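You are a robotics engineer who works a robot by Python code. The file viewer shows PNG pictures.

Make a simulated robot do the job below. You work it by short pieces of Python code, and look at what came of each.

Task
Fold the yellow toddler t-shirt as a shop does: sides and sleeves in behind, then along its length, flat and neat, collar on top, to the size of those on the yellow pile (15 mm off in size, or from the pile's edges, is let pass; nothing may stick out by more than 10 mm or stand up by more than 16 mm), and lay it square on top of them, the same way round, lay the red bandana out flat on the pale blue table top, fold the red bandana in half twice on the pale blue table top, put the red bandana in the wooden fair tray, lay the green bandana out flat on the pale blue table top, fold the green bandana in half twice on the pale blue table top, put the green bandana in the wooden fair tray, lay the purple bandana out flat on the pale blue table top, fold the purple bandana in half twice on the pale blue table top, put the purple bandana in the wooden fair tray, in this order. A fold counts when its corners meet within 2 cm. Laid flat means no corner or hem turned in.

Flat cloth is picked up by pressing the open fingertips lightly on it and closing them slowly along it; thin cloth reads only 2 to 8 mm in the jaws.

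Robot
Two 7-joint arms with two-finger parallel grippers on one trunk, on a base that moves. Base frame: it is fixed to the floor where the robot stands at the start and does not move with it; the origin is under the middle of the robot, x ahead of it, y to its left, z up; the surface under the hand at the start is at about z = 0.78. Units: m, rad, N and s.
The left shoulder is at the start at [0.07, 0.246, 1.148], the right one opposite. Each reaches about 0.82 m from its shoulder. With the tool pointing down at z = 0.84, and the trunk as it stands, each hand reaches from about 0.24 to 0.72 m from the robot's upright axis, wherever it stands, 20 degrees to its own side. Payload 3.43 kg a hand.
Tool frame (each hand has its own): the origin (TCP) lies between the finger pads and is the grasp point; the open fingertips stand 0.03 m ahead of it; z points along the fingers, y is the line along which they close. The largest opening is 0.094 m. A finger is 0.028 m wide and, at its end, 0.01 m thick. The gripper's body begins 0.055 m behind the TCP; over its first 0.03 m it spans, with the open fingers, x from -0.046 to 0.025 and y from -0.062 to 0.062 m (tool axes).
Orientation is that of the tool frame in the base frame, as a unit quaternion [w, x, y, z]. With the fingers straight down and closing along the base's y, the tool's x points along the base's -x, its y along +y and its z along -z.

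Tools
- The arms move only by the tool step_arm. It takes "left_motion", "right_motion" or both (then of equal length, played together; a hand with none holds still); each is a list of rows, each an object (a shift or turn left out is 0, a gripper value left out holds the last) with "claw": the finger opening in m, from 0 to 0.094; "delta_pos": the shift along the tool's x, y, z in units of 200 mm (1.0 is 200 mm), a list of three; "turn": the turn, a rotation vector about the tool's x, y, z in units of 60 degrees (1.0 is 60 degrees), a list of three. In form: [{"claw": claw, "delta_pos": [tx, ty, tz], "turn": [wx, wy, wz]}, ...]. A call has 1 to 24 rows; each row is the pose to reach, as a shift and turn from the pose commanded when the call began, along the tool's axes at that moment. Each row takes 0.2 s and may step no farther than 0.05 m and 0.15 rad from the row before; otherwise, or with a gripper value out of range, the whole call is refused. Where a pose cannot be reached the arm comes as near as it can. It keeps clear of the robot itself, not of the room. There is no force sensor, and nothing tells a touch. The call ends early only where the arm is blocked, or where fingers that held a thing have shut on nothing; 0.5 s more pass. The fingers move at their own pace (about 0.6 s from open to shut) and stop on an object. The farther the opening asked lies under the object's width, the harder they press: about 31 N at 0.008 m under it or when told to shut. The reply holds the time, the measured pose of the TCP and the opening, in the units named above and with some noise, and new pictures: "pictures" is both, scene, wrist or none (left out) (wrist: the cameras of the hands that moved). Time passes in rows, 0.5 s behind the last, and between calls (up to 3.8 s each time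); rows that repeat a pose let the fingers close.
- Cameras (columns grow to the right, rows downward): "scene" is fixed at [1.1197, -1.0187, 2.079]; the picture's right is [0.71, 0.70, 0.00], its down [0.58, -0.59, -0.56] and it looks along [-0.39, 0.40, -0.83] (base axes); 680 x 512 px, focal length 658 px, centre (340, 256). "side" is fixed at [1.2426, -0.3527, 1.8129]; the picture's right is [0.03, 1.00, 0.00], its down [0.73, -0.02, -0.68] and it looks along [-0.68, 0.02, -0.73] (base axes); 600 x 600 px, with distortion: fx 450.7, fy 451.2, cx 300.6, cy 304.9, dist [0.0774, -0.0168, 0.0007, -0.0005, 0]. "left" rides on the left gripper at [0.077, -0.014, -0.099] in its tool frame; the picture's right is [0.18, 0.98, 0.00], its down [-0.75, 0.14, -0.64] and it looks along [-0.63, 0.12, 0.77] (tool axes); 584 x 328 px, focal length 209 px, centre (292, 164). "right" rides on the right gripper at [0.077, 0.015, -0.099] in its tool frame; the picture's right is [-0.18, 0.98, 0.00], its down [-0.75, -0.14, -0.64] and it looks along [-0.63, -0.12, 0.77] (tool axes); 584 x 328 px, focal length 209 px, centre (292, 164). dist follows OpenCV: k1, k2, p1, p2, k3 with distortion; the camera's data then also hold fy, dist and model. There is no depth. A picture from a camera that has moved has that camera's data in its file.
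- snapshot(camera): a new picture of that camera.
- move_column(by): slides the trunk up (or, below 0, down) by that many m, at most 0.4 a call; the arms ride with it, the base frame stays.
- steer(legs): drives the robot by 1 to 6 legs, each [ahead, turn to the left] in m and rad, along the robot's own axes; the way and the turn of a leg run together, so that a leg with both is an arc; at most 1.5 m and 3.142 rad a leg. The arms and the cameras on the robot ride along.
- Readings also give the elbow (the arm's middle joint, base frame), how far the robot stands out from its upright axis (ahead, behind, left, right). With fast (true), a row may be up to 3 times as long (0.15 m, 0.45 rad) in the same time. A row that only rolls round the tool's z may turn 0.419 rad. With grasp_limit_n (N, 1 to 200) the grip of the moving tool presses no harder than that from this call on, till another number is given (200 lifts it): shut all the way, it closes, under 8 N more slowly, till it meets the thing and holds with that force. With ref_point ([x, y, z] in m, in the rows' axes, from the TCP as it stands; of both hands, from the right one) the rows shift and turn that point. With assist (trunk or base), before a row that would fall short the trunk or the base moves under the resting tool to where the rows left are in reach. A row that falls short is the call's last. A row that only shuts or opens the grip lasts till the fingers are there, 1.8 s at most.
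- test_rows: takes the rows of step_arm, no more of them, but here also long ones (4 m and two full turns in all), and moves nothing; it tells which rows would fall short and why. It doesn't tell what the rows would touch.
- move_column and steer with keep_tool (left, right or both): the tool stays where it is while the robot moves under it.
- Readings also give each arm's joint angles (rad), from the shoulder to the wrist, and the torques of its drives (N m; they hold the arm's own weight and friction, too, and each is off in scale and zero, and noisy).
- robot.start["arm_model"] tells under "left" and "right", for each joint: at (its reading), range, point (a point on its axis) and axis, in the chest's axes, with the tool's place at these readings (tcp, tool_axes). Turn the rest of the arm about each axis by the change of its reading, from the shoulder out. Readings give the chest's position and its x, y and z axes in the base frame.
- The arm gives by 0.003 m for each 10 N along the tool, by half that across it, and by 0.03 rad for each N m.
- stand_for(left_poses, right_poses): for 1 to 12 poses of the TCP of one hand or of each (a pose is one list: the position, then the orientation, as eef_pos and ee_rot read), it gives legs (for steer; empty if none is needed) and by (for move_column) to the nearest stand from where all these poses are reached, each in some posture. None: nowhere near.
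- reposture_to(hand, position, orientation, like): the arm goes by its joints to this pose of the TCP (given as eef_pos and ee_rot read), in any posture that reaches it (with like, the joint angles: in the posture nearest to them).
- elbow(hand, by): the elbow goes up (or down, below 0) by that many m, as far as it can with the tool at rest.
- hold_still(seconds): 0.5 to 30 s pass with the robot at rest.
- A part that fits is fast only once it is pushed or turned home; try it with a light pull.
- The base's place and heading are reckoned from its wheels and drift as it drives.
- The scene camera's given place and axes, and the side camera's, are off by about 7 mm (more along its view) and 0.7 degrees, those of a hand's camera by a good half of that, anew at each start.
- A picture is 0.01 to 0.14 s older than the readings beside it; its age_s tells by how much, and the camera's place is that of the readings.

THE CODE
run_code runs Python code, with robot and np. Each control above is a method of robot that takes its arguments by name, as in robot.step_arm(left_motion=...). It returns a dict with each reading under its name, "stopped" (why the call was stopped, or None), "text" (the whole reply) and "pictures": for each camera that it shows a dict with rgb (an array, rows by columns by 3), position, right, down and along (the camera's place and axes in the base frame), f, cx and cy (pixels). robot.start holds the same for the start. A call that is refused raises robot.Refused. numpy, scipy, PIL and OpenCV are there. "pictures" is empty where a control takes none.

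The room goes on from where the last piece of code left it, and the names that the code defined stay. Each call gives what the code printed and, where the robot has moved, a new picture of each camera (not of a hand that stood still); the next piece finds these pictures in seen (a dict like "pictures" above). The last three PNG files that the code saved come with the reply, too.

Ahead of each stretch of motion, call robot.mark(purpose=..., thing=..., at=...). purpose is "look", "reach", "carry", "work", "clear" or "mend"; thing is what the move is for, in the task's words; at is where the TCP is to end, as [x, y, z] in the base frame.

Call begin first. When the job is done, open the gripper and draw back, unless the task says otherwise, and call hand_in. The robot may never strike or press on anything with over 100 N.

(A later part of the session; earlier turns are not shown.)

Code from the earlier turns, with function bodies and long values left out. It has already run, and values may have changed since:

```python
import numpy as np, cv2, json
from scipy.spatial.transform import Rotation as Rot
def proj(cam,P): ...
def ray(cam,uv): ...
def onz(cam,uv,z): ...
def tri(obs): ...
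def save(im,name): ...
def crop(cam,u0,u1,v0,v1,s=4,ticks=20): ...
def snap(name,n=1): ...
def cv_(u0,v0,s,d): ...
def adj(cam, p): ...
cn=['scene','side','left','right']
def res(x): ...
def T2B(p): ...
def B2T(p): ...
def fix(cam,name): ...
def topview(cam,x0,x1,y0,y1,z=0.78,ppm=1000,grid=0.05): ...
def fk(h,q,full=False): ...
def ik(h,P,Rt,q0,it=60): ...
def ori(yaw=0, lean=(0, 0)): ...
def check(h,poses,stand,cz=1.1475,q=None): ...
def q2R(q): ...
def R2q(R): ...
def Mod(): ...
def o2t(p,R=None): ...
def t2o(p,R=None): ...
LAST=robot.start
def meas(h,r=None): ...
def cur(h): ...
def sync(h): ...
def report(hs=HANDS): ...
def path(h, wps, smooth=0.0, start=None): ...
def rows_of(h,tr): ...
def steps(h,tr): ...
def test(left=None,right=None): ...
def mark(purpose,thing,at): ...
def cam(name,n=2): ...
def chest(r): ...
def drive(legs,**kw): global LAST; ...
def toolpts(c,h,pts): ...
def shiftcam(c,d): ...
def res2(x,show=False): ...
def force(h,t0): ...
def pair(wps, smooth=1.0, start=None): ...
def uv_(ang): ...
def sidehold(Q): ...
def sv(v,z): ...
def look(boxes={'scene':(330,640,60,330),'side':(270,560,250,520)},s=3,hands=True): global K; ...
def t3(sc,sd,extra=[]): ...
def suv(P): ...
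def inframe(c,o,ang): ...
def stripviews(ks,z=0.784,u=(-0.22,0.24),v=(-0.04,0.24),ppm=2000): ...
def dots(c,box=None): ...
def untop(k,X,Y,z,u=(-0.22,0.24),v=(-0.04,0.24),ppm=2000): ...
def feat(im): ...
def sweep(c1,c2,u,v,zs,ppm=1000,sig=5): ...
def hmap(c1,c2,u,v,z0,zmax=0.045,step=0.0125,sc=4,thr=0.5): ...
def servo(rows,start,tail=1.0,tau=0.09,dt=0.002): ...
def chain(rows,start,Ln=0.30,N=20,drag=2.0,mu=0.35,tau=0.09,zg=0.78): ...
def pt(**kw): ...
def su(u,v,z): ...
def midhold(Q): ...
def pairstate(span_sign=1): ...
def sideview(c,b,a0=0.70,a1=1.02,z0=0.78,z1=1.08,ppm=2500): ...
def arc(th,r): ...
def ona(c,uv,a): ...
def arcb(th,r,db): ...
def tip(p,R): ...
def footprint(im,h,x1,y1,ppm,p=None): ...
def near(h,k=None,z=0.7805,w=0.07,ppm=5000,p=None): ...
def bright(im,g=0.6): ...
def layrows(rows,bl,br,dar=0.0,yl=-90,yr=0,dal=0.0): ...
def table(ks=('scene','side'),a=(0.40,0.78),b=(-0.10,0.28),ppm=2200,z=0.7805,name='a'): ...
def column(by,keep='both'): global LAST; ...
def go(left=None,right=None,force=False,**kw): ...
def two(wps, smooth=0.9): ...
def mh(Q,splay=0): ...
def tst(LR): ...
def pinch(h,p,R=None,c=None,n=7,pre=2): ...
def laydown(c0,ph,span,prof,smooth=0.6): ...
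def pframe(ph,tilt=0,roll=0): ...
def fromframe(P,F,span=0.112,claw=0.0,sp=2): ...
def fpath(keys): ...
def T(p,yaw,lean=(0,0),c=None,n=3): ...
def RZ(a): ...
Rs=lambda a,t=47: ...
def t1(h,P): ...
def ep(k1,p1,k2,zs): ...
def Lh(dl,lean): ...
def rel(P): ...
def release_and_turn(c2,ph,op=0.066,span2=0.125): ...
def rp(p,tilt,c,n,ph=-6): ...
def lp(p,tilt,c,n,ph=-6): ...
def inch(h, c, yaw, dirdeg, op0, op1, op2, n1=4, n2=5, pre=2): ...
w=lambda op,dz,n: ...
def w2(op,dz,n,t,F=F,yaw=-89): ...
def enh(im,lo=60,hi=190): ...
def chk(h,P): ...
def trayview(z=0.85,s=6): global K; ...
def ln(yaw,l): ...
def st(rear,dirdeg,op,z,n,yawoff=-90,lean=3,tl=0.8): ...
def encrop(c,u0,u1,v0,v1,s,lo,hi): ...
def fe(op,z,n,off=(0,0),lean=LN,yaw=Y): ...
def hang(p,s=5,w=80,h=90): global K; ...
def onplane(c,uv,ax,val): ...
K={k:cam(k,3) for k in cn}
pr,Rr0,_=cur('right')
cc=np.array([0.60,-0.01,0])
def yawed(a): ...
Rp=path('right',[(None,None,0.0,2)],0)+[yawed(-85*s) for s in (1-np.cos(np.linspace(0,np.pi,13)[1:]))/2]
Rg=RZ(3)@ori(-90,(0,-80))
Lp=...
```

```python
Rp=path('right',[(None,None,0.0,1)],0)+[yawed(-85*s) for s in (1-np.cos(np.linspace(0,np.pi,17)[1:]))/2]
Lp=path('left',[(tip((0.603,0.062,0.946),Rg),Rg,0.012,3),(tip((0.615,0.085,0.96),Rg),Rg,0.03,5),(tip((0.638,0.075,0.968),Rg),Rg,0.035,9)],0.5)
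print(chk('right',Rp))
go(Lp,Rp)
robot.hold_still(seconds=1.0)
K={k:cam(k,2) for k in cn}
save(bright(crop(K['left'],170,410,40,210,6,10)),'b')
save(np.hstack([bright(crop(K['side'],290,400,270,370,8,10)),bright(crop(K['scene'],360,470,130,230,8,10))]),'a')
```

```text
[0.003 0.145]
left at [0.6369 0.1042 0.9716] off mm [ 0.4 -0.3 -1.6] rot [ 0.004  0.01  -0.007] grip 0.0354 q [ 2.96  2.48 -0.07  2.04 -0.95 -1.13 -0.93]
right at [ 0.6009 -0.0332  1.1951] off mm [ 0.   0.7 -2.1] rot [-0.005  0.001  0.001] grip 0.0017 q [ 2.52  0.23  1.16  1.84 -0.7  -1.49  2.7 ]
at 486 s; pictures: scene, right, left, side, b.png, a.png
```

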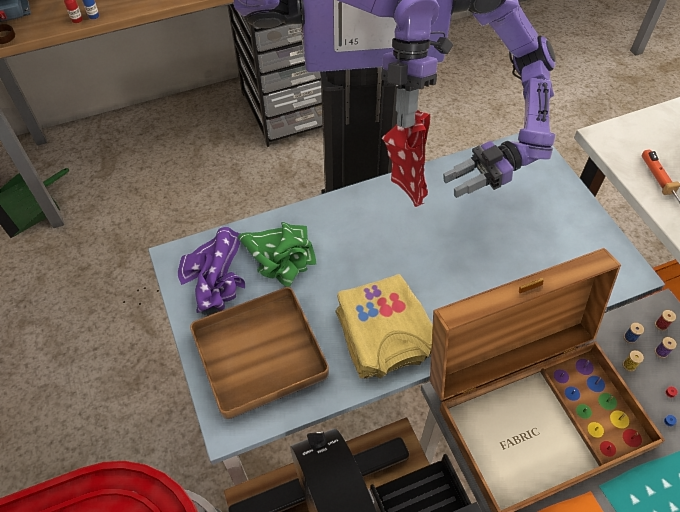

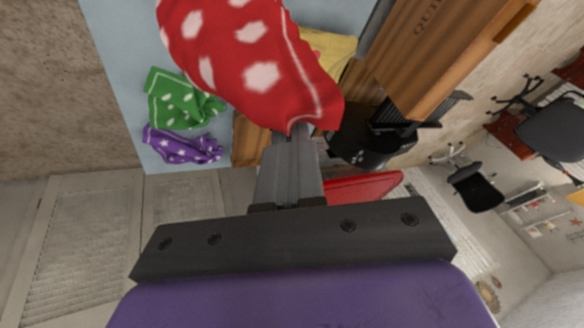

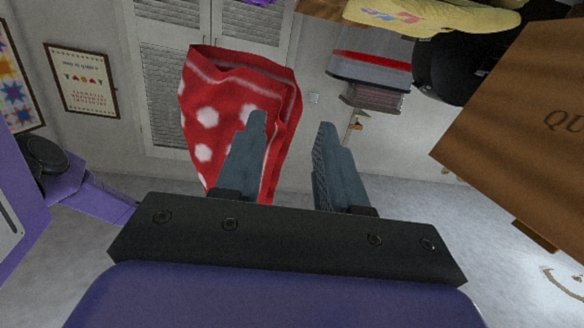

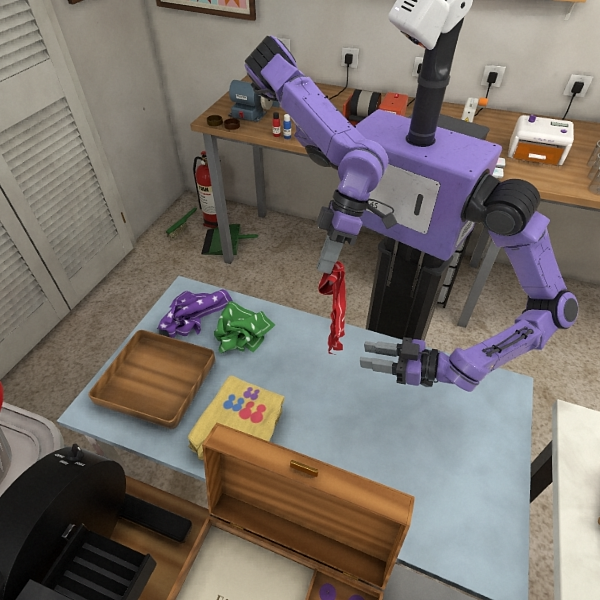

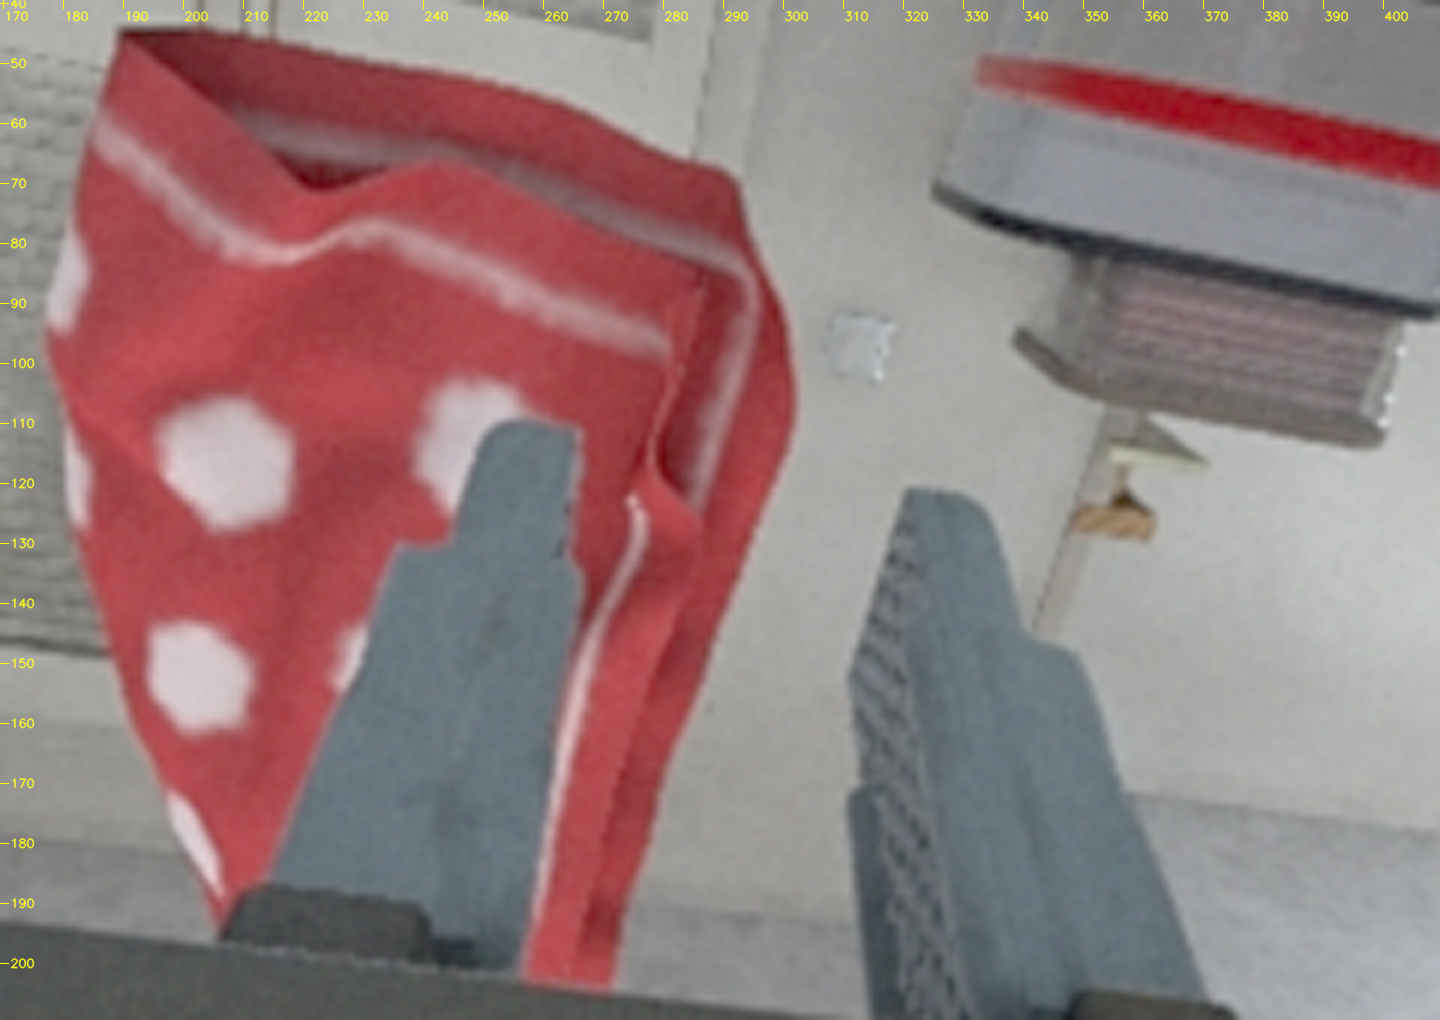

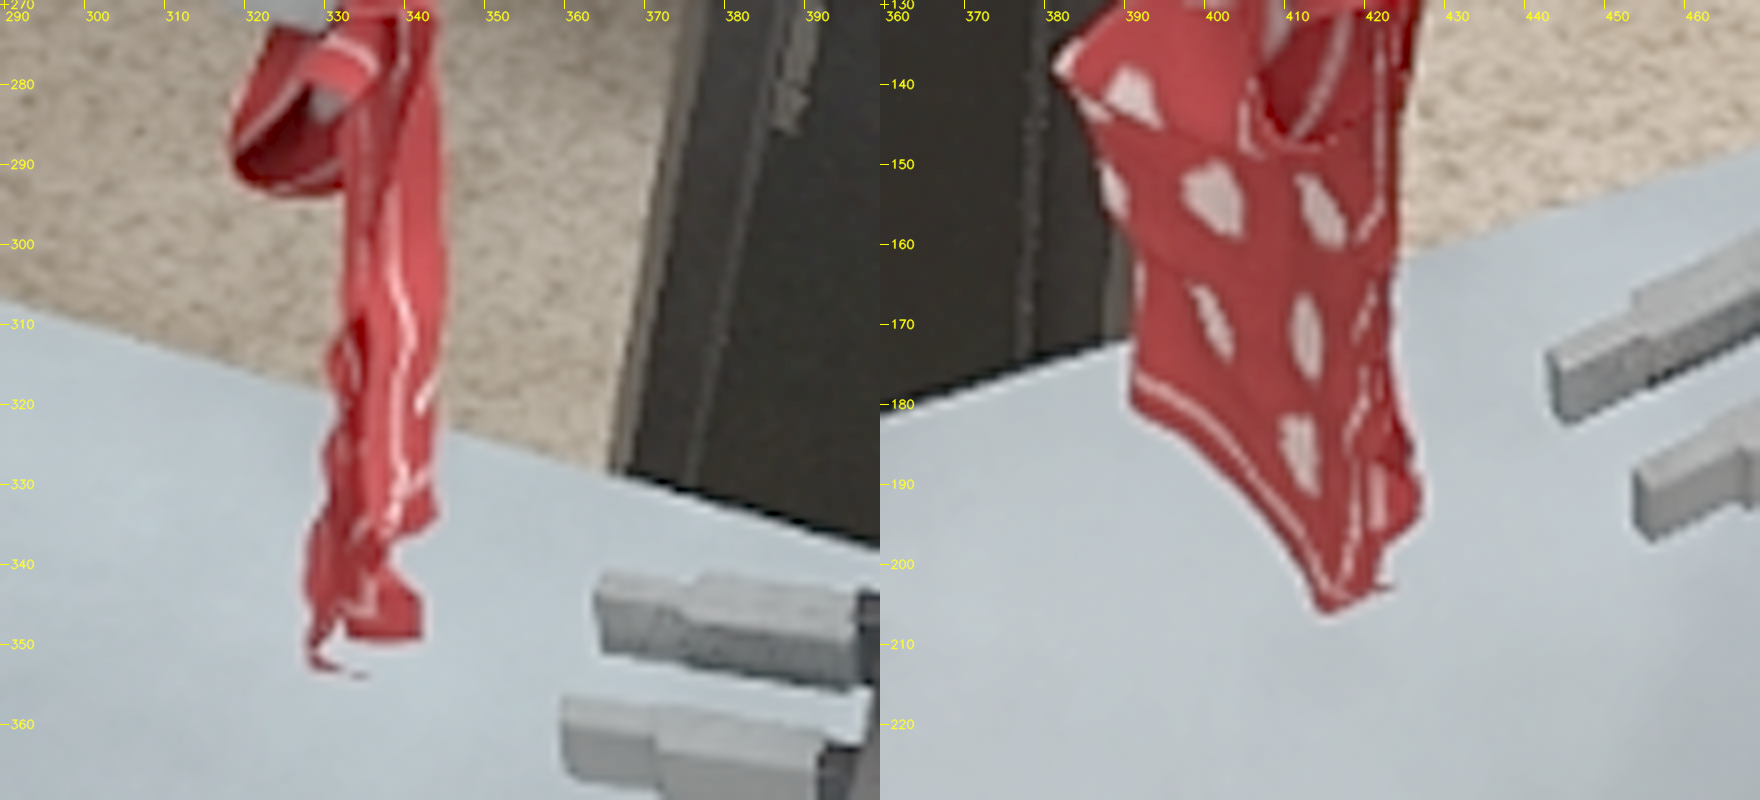

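```python
def tr3(**o):
    P_,e=tri([(K[k],np.array(v,float)+.5) for k,v in o.items()]);print(np.round(P_,4),[tuple(x) for x in np.round(e,1)],{k:tuple(np.round(proj(K[k],P_)-.5,1)) for k in cn if k not in o});return P_
np.set_printoptions(legacy='1.25')
tr3(side=(342.3,349.5),scene=(427,193))
tr3(side=(342.3,349.5),left=(281,88))
tr3(side=(332.5,349),left=(286,87))
tr3(side=(337.5,340),left=(279,118))
tr3(side=(335.5,354),scene=(423.5,203))
```

```text
[0.6296 0.0277 0.9503] [(0.2, -0.6), (0.2, 0.7)] {'left': (278.4, 93.9), 'right': (255.4, -52.6)}
[0.6299 0.0272 0.946 ] [(-0.2, 0.5), (-1.3, 0.7)] {'scene': (426.8, 195.1), 'right': (254.7, -52.7)}
[0.6367 0.0051 0.9473] [(-0.0, 0.1), (-0.3, 0.1)] {'scene': (419.3, 199.8), 'right': (257.6, -24.8)}
[0.6327 0.0133 0.9773] [(-0.4, 1.0), (-2.3, 1.3)] {'scene': (423.2, 188.7), 'right': (261.9, -27.1)}
[0.6408 0.0146 0.9369] [(-0.1, 0.2), (-0.0, -0.2)] {'left': (292.8, 78.0), 'right': (260.2, -36.6)}
at 486 s; pictures: none, as the robot has not moved
```

```python
Rg=RZ(8)@ori(-90,(0,-80))
Lp=path('left',[(tip((0.630,0.04,0.964),Rg),Rg,0.022,3),(tip((0.6335,0.007,0.9615),Rg),Rg,0.02,3),(None,None,0.0,4)],0)
go(Lp)
K={k:cam(k,2) for k in cn}
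save(bright(crop(K['left'],170,410,40,210,6,10)),'b')
save(np.hstack([bright(crop(K['side'],290,400,270,370,8,10)),bright(crop(K['scene'],360,470,130,230,8,10))]),'a')
```

```text
Traceback (most recent call last):
  File "code203", line 3, in <module>
    go(Lp)
    ~~^^^^
  File "code64", line 12, in go
    if 'every row is in reach' not in r['text']: raise RuntimeError(r['text'])
                                                 ^^^^^^^^^^^^^^^^^^^^^^^^^^^^^
RuntimeError: left hand would fall short: row 5, 6, 7, 8, 9, 10 (row 5: joint 1, 2 at its end (1 is at the shoulder); short by 0.013 m and 0.0 rad; another posture of the arm reaches the last pose; with assist the robot looks for a place from which the rows are in reach)
at 486 s; pictures: scene, side
```

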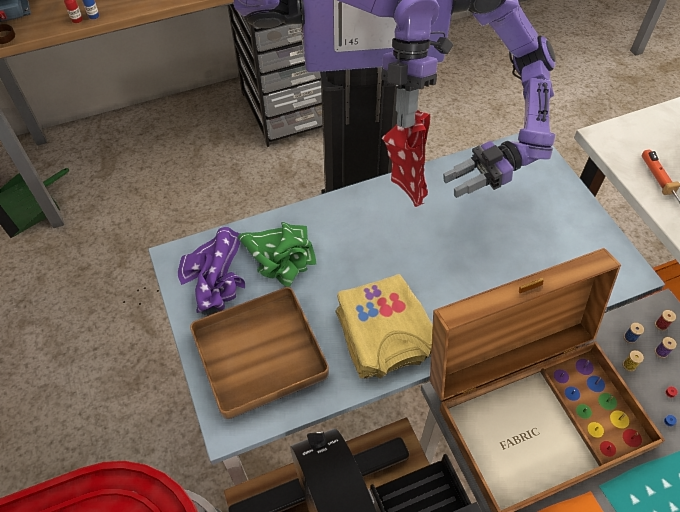

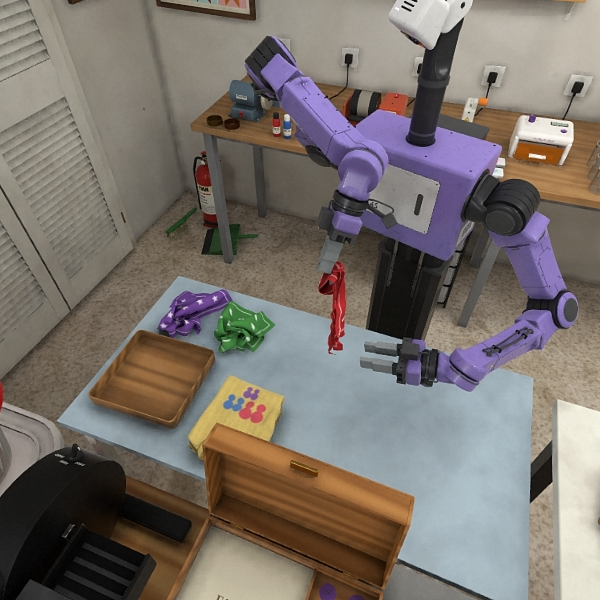

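```python
for yw,pt in [(0,-80),(0,-72),(8,-72),(0,-65),(8,-65),(-8,-72),(15,-65)]:
    Rg=RZ(yw)@ori(-90,(0,pt))
    Lp=path('left',[(tip(np.array([0.6335,0.007,0.9615])-0.033*Rg[:,2],Rg),Rg,0.022,4),(tip((0.6335,0.007,0.9615),Rg),Rg,0.02,3),(None,None,0.0,4)],0)
    print(yw,pt,t1('left',Lp)[:140])
```

```text
0 -80 left hand would fall short: row 1, 2, 3, 4, 5, 6, 7, 8, 9, 10, 11 (row 1: joint 1, 2 at its end (1 is at the shoulder); short by 0.006 m and
0 -72 left hand would fall short: row 1, 2, 3, 4, 5, 6, 7, 8, 9, 10, 11 (row 1: joint 1, 2 at its end (1 is at the shoulder); short by 0.008 m and
8 -72 left hand would fall short: row 3, 4, 5, 6, 7, 8, 9, 10, 11 (row 3: joint 1, 2 at its end (1 is at the shoulder); short by 0.011 m and 0.035
0 -65 left hand would fall short: row 1, 2, 3, 4, 5, 6, 7, 8, 9, 10, 11 (row 1: joint 1, 2 at its end (1 is at the shoulder); short by 0.009 m and
8 -65 left hand would fall short: row 2, 3, 4, 5, 6, 7, 8, 9, 10, 11 (row 2: joint 1, 2 at its end (1 is at the shoulder); short by 0.012 m and 0.
-8 -72 left hand would fall short: row 1, 2, 3, 4, 5, 6, 7, 8, 9, 10, 11 (row 1: joint 1, 2 at its end (1 is at the shoulder); short by 0.009 m and
15 -65 left hand would fall short: row 4, 5, 6, 7, 8, 9, 10, 11 (row 4: joint 1, 2 at its end (1 is at the shoulder); short by 0.011 m and 0.07 rad
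at 486 s; pictures: scene, side
```

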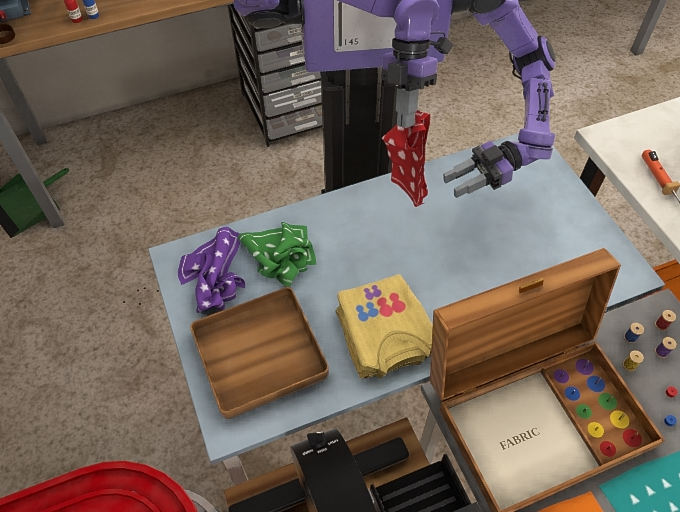

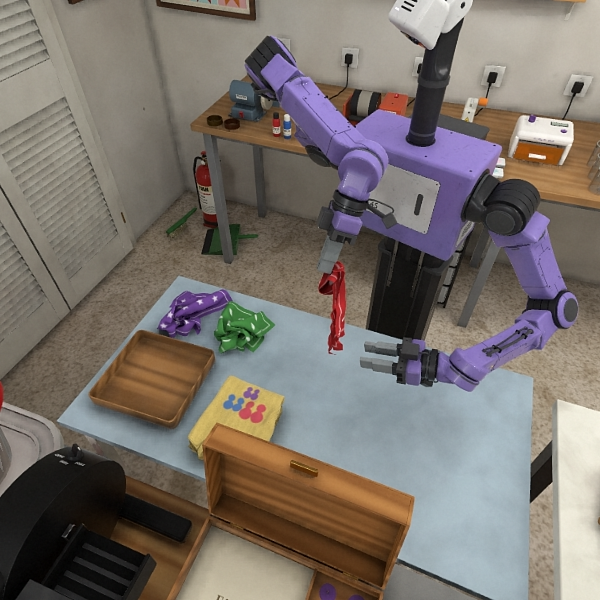

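```python
AM=robot.start['arm_model']
def fk(h,q):
    m=AM[h];R=np.eye(3);t=np.zeros(3);ax=[];pt=[]
    for i in range(7):
        a=np.array(m['axis'][i],float);p=np.array(m['point'][i],float);ax.append(R@a);pt.append(R@p+t)
        Ri=Rot.from_rotvec(a/np.linalg.norm(a)*(q[i]-m['at'][i])).as_matrix();t=t+R@(p-Ri@p);R=R@Ri
    return R@np.array(m['tcp'])+t,R@np.array(m['tool_axes']).T,np.array(ax),np.array(pt)
def tochest(p,R):
    pb,Rb=t2o(p,R);pc,Rc=chest(LAST);return Rc.T@(pb-pc),Rc.T@Rb
q0=np.array(LAST['left_joint angles']);a_=fk('left',q0);b_=tochest(*meas('left'));print(np.round(a_[0]-b_[0],4),np.round(Rot.from_matrix(a_[1]@b_[1].T).as_rotvec(),3))
def ik(h,p,R,q,ns=0):
    p,R=tochest(p,R);q=np.array(q,float)
    for it in range(40):
        P_,R_,ax,pt=fk(h,q);J=np.vstack([np.cross(ax,P_-pt).T,0.3*ax.T]);e=np.r_[p-P_,0.3*Rot.from_matrix(R@R_.T).as_rotvec()]
        if it==0 and ns:
            n=np.linalg.svd(J)[2][-1];q=q+n*np.sign(n@ik.n if ik.n is not None else 1)*ns;ik.n=n*np.sign(n@ik.n if ik.n is not None else 1);continue
        d=J.T@np.linalg.solve(J@J.T+1e-5*np.eye(6),e);q=q+d*min(1,0.3/max(np.abs(d).max(),1e-9))
        if np.linalg.norm(e)<1e-5:break
    return q,np.linalg.norm(e),pt[3]
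def manifold(h,p,R,q,n=25,st_=0.25):
    lim=np.array(AM[h]['range']);q,_,_=ik(h,p,R,q)
    for sg in(1,-1):
        ik.n=None;qq=q.copy();print('dir',sg)
        for i in range(n):
            qq,e,el=ik(h,p,R,qq,sg*st_);print(np.round(qq,2),'margin %.2f'%np.minimum(qq-lim[:,0],lim[:,1]-qq).min(),np.round(el,2))
Rg=RZ(8)@ori(-90,(0,-78))
manifold('left',tip((0.6335,0.007,0.9615),Rg),Rg,q0,14,0.3)
print(LAST['left_elbow'] if 'left_elbow' in LAST else [k for k in LAST if 'elb' in k])
```

```text
[0.0002 0.0004 0.0001] [-0.001 -0.001 -0.   ]
dir 1
[ 3.12  2.39 -0.39  2.1  -1.27 -0.72 -0.84] margin -0.15 [ 0.09  0.44 -0.22]
[ 3.22  2.25 -0.53  2.1  -1.18 -0.57 -0.93] margin -0.25 [ 0.11  0.46 -0.19]
[ 3.33  2.15 -0.68  2.1  -1.06 -0.45 -1.04] margin -0.37 [ 0.13  0.48 -0.17]
[ 3.46  2.08 -0.82  2.1  -0.91 -0.36 -1.17] margin -0.49 [ 0.14  0.49 -0.15]
[ 3.58  2.04 -0.96  2.1  -0.75 -0.3  -1.33] margin -0.61 [ 0.15  0.49 -0.13]
[ 3.69  2.01 -1.09  2.1  -0.57 -0.26 -1.49] margin -0.72 [ 0.16  0.5  -0.12]
[ 3.79  1.99 -1.2   2.1  -0.39 -0.24 -1.66] margin -0.82 [ 0.16  0.5  -0.11]
[ 3.89  1.98 -1.31  2.1  -0.19 -0.22 -1.84] margin -0.92 [ 0.17  0.5  -0.1 ]
[ 3.99  1.97 -1.41  2.1   0.   -0.22 -2.02] margin -1.02 [ 0.18  0.5  -0.09]
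[ 4.08  1.96 -1.52  2.1   0.2  -0.22 -2.19] margin -1.12 [ 0.18  0.5  -0.08]
[ 4.18  1.96 -1.63  2.1   0.39 -0.23 -2.36] margin -1.22 [ 0.19  0.5  -0.07]
[ 4.29  1.97 -1.75  2.1   0.59 -0.25 -2.52] margin -1.33 [ 0.19  0.5  -0.06]
[ 4.41  1.98 -1.88  2.1   0.78 -0.28 -2.67] margin -1.44 [ 0.2   0.5  -0.05]
[ 4.54  2.   -2.02  2.1   0.96 -0.32 -2.8 ] margin -1.57 [ 0.21  0.5  -0.04]
dir -1
[ 3.    2.73 -0.17  2.1  -1.39 -1.1  -0.73] margin -0.17 [ 0.06  0.36 -0.27]
[ 2.98  2.92 -0.07  2.1  -1.43 -1.3  -0.7 ] margin -0.36 [ 0.05  0.31 -0.28]
[ 2.97  3.12  0.01  2.1  -1.46 -1.51 -0.67] margin -0.55 [ 0.05  0.25 -0.29]
[ 2.98  3.31  0.1   2.1  -1.49 -1.72 -0.66] margin -0.75 [ 0.05  0.2  -0.29]
[ 3.01  3.5   0.19  2.1  -1.51 -1.92 -0.64] margin -0.94 [ 0.06  0.15 -0.27]
[ 3.06  3.69  0.3   2.1  -1.53 -2.12 -0.63] margin -1.12 [ 0.08  0.1  -0.25]
[ 3.14  3.86  0.43  2.1  -1.55 -2.31 -0.62] margin -1.29 [ 0.1   0.07 -0.23]
[ 3.26  4.    0.58  2.1  -1.57 -2.49 -0.62] margin -1.44 [ 0.12  0.04 -0.2 ]
[ 3.4   4.12  0.76  2.1  -1.59 -2.63 -0.62] margin -1.55 [ 0.14  0.02 -0.17]
[ 3.57  4.19  0.96  2.1  -1.62 -2.74 -0.63] margin -1.63 [ 0.15  0.01 -0.14]
[ 3.76  4.24  1.17  2.1  -1.64 -2.83 -0.65] margin -1.68 [ 0.17  0.   -0.12]
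[ 3.95  4.27  1.38  2.1  -1.69 -2.89 -0.68] margin -1.70 [ 0.18 -0.   -0.1 ]
[ 4.14  4.28  1.59  2.1  -1.75 -2.92 -0.73] margin -1.71 [ 0.2  -0.   -0.08]
[ 4.33  4.27  1.79  2.1  -1.84 -2.92 -0.81] margin -1.70 [ 0.21 -0.   -0.06]
[0.5, 0.296, 0.978]
at 486 s; pictures: none, as the robot has not moved
```

```python
def Lh(dl,lean): return RZ(dl-90)@ori(-90,(0,lean))
Rg=RZ(8)@ori(-90,(0,-80));db=0.05
tg=np.array([0.6335,0.007+db,0.9615])
L1=path('left',[(tip(tg-[0.004,-0.02,0],Rg),Rg,0.024,4),(None,None,None,6),(tip(tg,Rg),Rg,0.02,3),(None,None,0.0,4)],0)
print(t1('left',L1))
for wp in [[T((0.64,0.12,1.02),-90,(0,-40),0.0,6),T((0.66,0.16,1.12),-90,(0,10),0.0,7),T((0.67,0.16,1.13),-90,(0,45),0.0,5)],
           [T((0.63,0.18,1.0),-90,(0,-50),0.0,6),T((0.66,0.18,1.12),-90,(0,0),0.0,7),T((0.67,0.16,1.13),-90,(0,45),0.0,6)]]:
    L2=path('left',wp,0.8,start=L1[-1]);print(t1('left',L1[::3]+L2))
```

```text
every row is in reach
left hand would fall short: row 8, 9, 10, 11, 12, 13, 14, 15, 16, 17, 18, 19, 20, 21, 22, 23, 24 (row 8: joint 1, 2 at its end (1 is at the shoulder); short by 0.008 m and 0.07 rad; another posture of the arm reaches the last pose; with assist the robot looks for a place from which the rows are in reach)
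every row is in reach
at 486 s; pictures: scene, side
```

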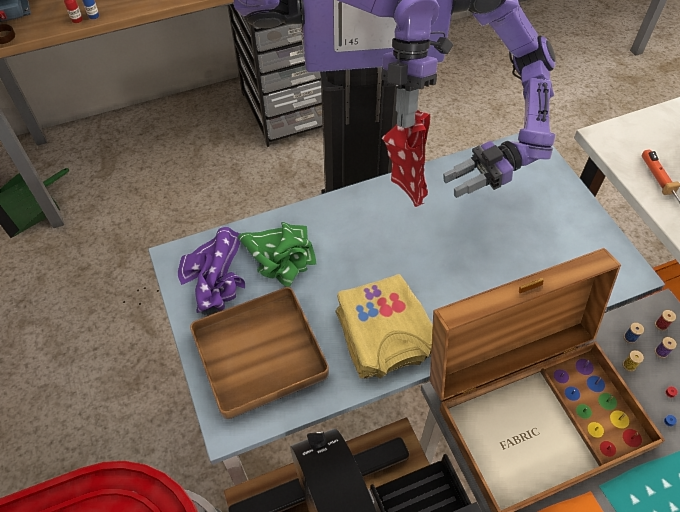

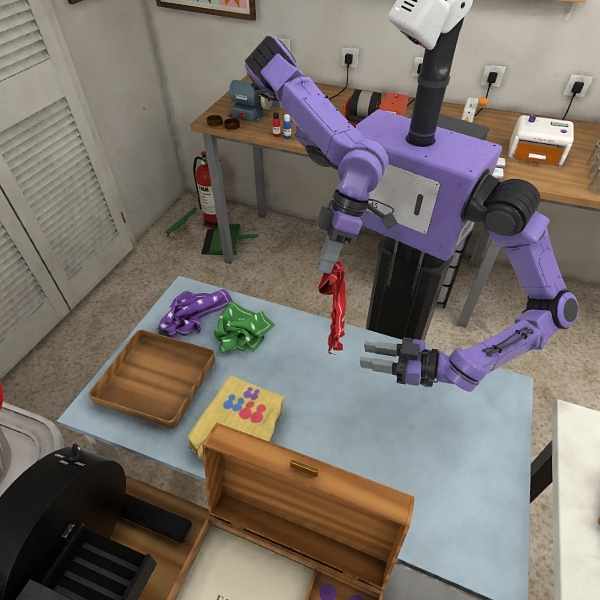

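```python
pr,Rr0,_=cur('right')
Rp=[(pr+[0,db*s,0],Rr0,0.0) for s in (1-np.cos(np.linspace(0,np.pi,10)[1:]))/2]
L1=path('left',[(tip(tg-[0.004,-0.022,0],Rg),Rg,0.026,7),(None,None,None,2),(tip(tg,Rg),Rg,0.02,3),(None,None,0.0,4)],0)
mark('mend','red bandana',L1[-1][0])
go(L1,Rp)
K={k:cam(k,2) for k in cn}
save(bright(crop(K['left'],170,410,40,210,6,10)),'b')
save(np.hstack([bright(crop(K['side'],310,420,270,370,8,10)),bright(crop(K['scene'],380,490,120,220,8,10))]),'a')
```

```text
left at [0.6297 0.086  0.9658] off mm [ 0.3 -0.2 -0.9] rot [ 0.004  0.01  -0.01 ] grip 0.0017 q [ 2.94  2.37 -0.19  2.1  -1.02 -0.84 -1.01]
right at [0.6014 0.0172 1.196 ] off mm [ 0.4  1.1 -1.2] rot [-0.005  0.001  0.001] grip 0.0017 q [ 2.53  0.08  1.19  1.74 -0.65 -1.5   2.74]
at 491 s; pictures: scene, right, left, side, b.png, a.png
```

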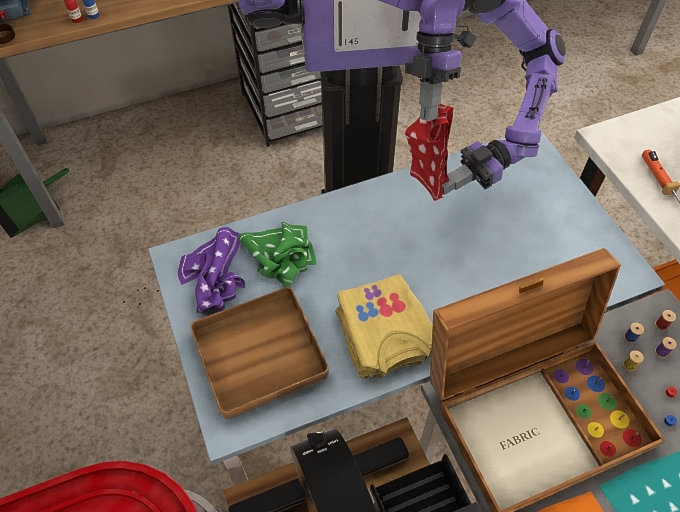

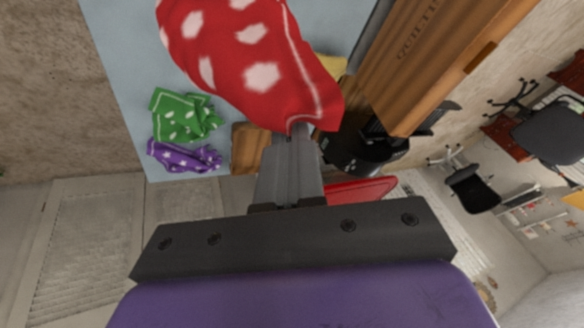

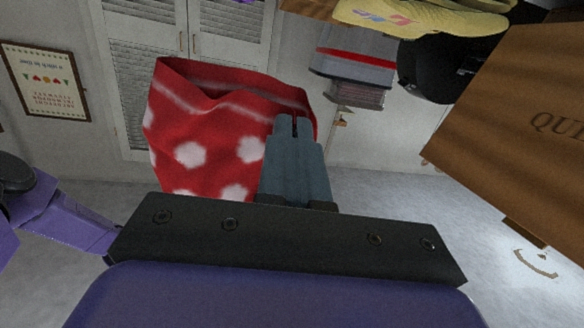

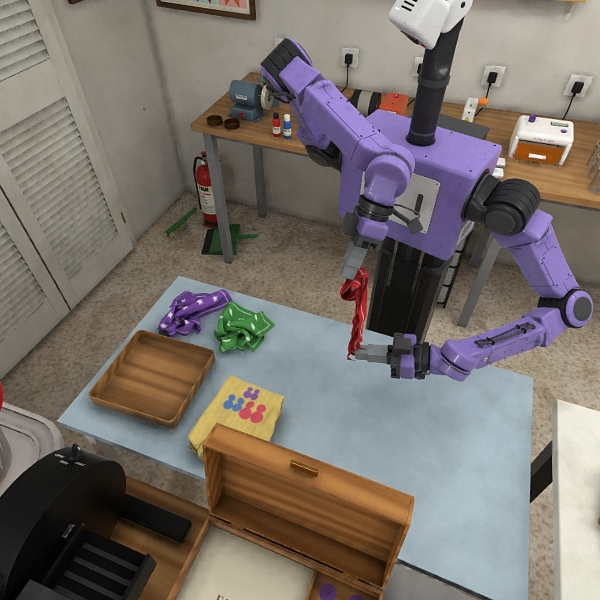

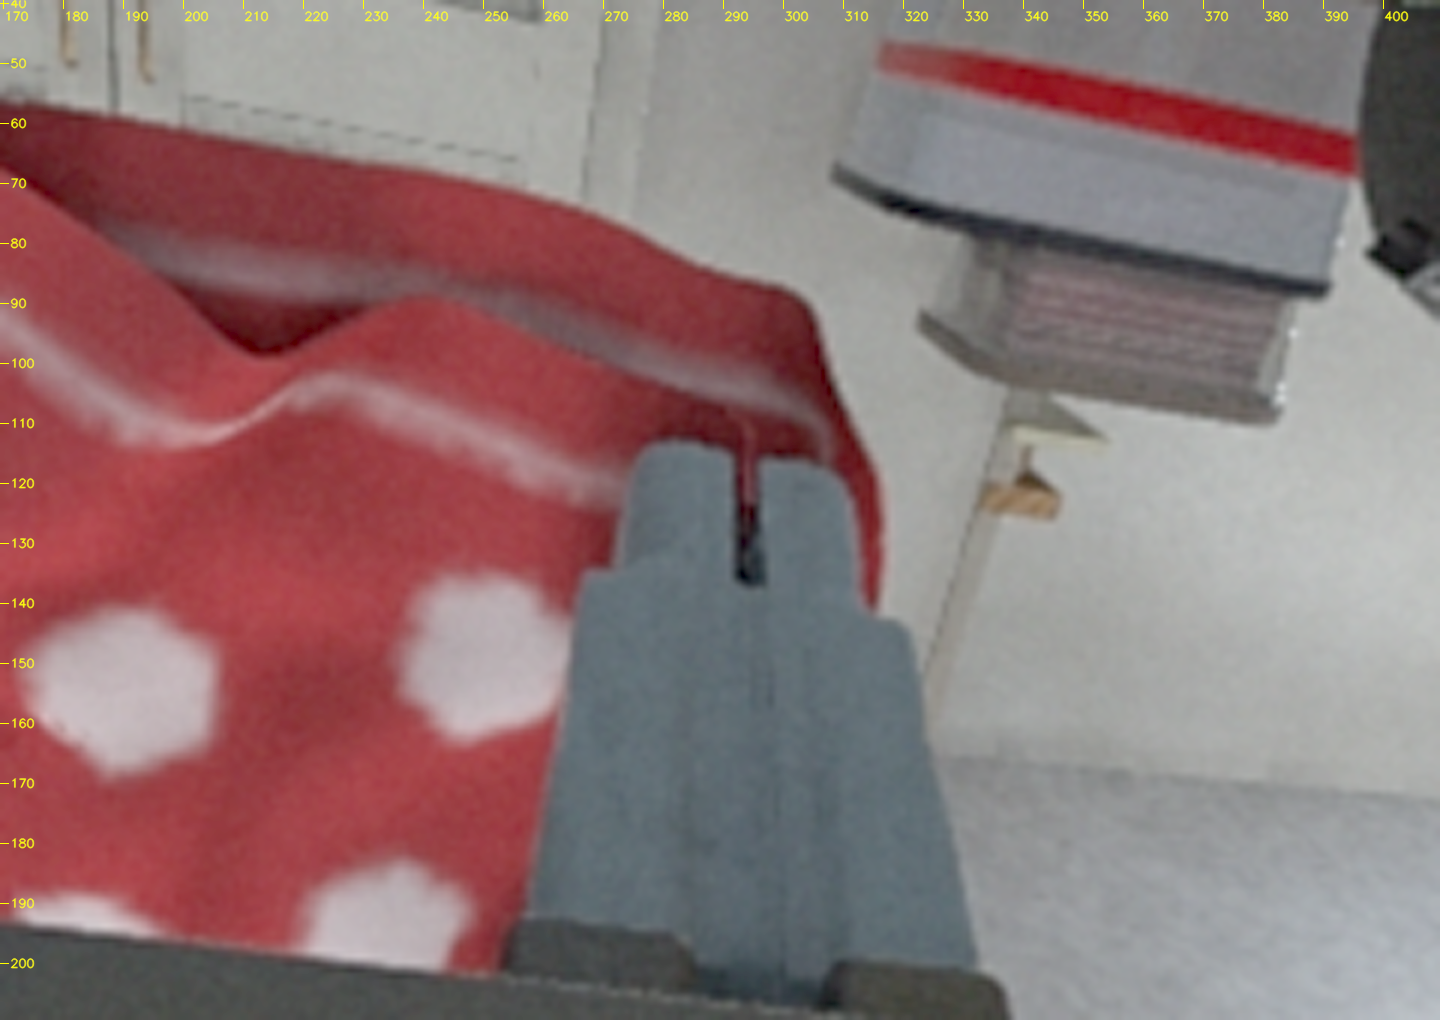

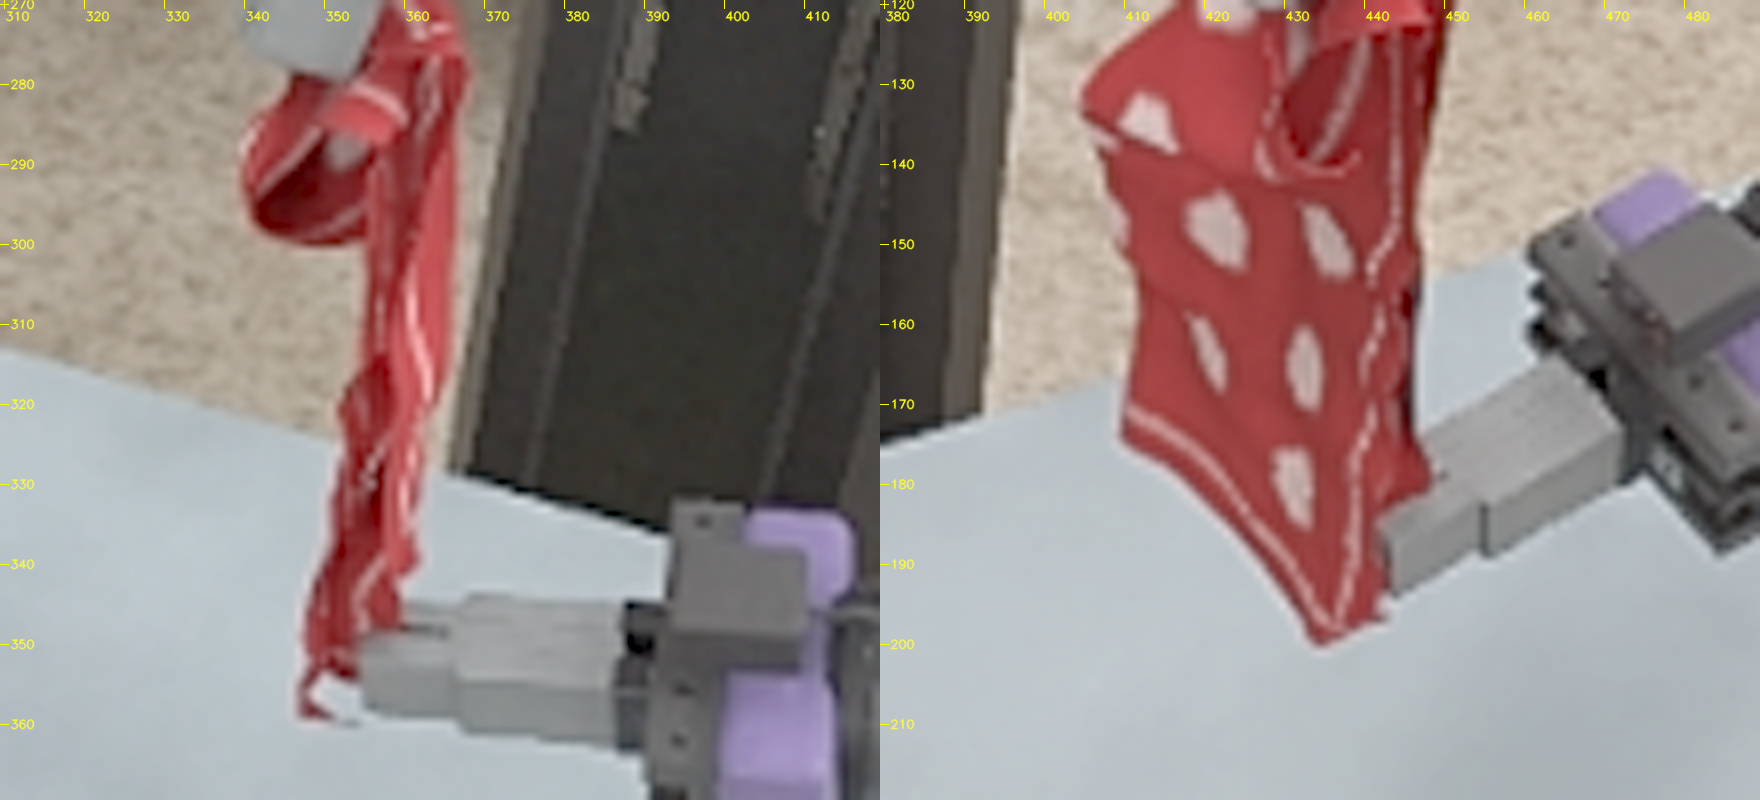

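```python
L2=path('left',[T((0.63,0.18,1.0),-90,(0,-50),0.0,6),T((0.66,0.19,1.12),-90,(0,0),0.0,7),T((0.67,0.16,1.148),-90,(0,50),0.0,7)],0.8)
Rg2=ori(90,(0,60))
Rp=path('right',[T((0.61,0.012,1.11),-60,(18,-8),0.0,5),T((0.61,0.008,1.085),-48,(14,-2),0.035,2),T((0.61,-0.03,1.04),10,(5,15),0.05,8),(tip((0.64,0.0,0.93),Rg2),Rg2,0.055,12)],0.6)
print(chk('left',L2),chk('right',Rp))
print([round(float(np.linalg.norm((l[0]+0.03*l[1][:,2])-(r[0]+0.03*r[1][:,2]))),3) for l,r in zip(L2,Rp)])
mark('mend','red bandana',L2[-1][0])
go(L2,Rp)
def hang2(p,w=70,h=80,s=6,cams=('right',)):
    global K
    K={k:cam(k,2) for k in cn}
    u0,v0=proj(K['side'],p).astype(int);u1,v1=proj(K['scene'],p).astype(int);v0=max(v0,h);v1=max(v1,h)
    save(np.hstack([bright(crop(K['side'],u0-w,u0+w,v0-h,v0+h,s,10)),bright(crop(K['scene'],u1-w,u1+w,v1-h,v1+h,s,10))]),'a')
    save(np.vstack([bright(crop(K[c],130,454,20,220,4,10)) for c in cams]),'b')
hang2([0.67,0.15,0.96])
```

```text
[0.021 0.125] [0.012 0.129]
[0.202, 0.193, 0.188, 0.186, 0.189, 0.191, 0.188, 0.187, 0.189, 0.194, 0.202, 0.213, 0.223, 0.23, 0.234, 0.234, 0.233, 0.234, 0.236, 0.239]
left at [0.6721 0.1357 1.1662] off mm [ 2.1 -1.3 -1.1] rot [ 0.     0.005 -0.008] grip 0.0017 q [ 2.55 -0.02  0.54  1.59 -0.04 -2.21  0.2 ]
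right at [ 0.6408 -0.026   0.944 ] off mm [ 0.8 -0.  -1. ] rot [ 0.003 -0.004 -0.002] grip 0.0557 q [ 1.01  0.56  1.84  1.51 -0.73 -1.16 -0.98]
at 501 s; pictures: scene, right, left, side, a.png, b.png
```

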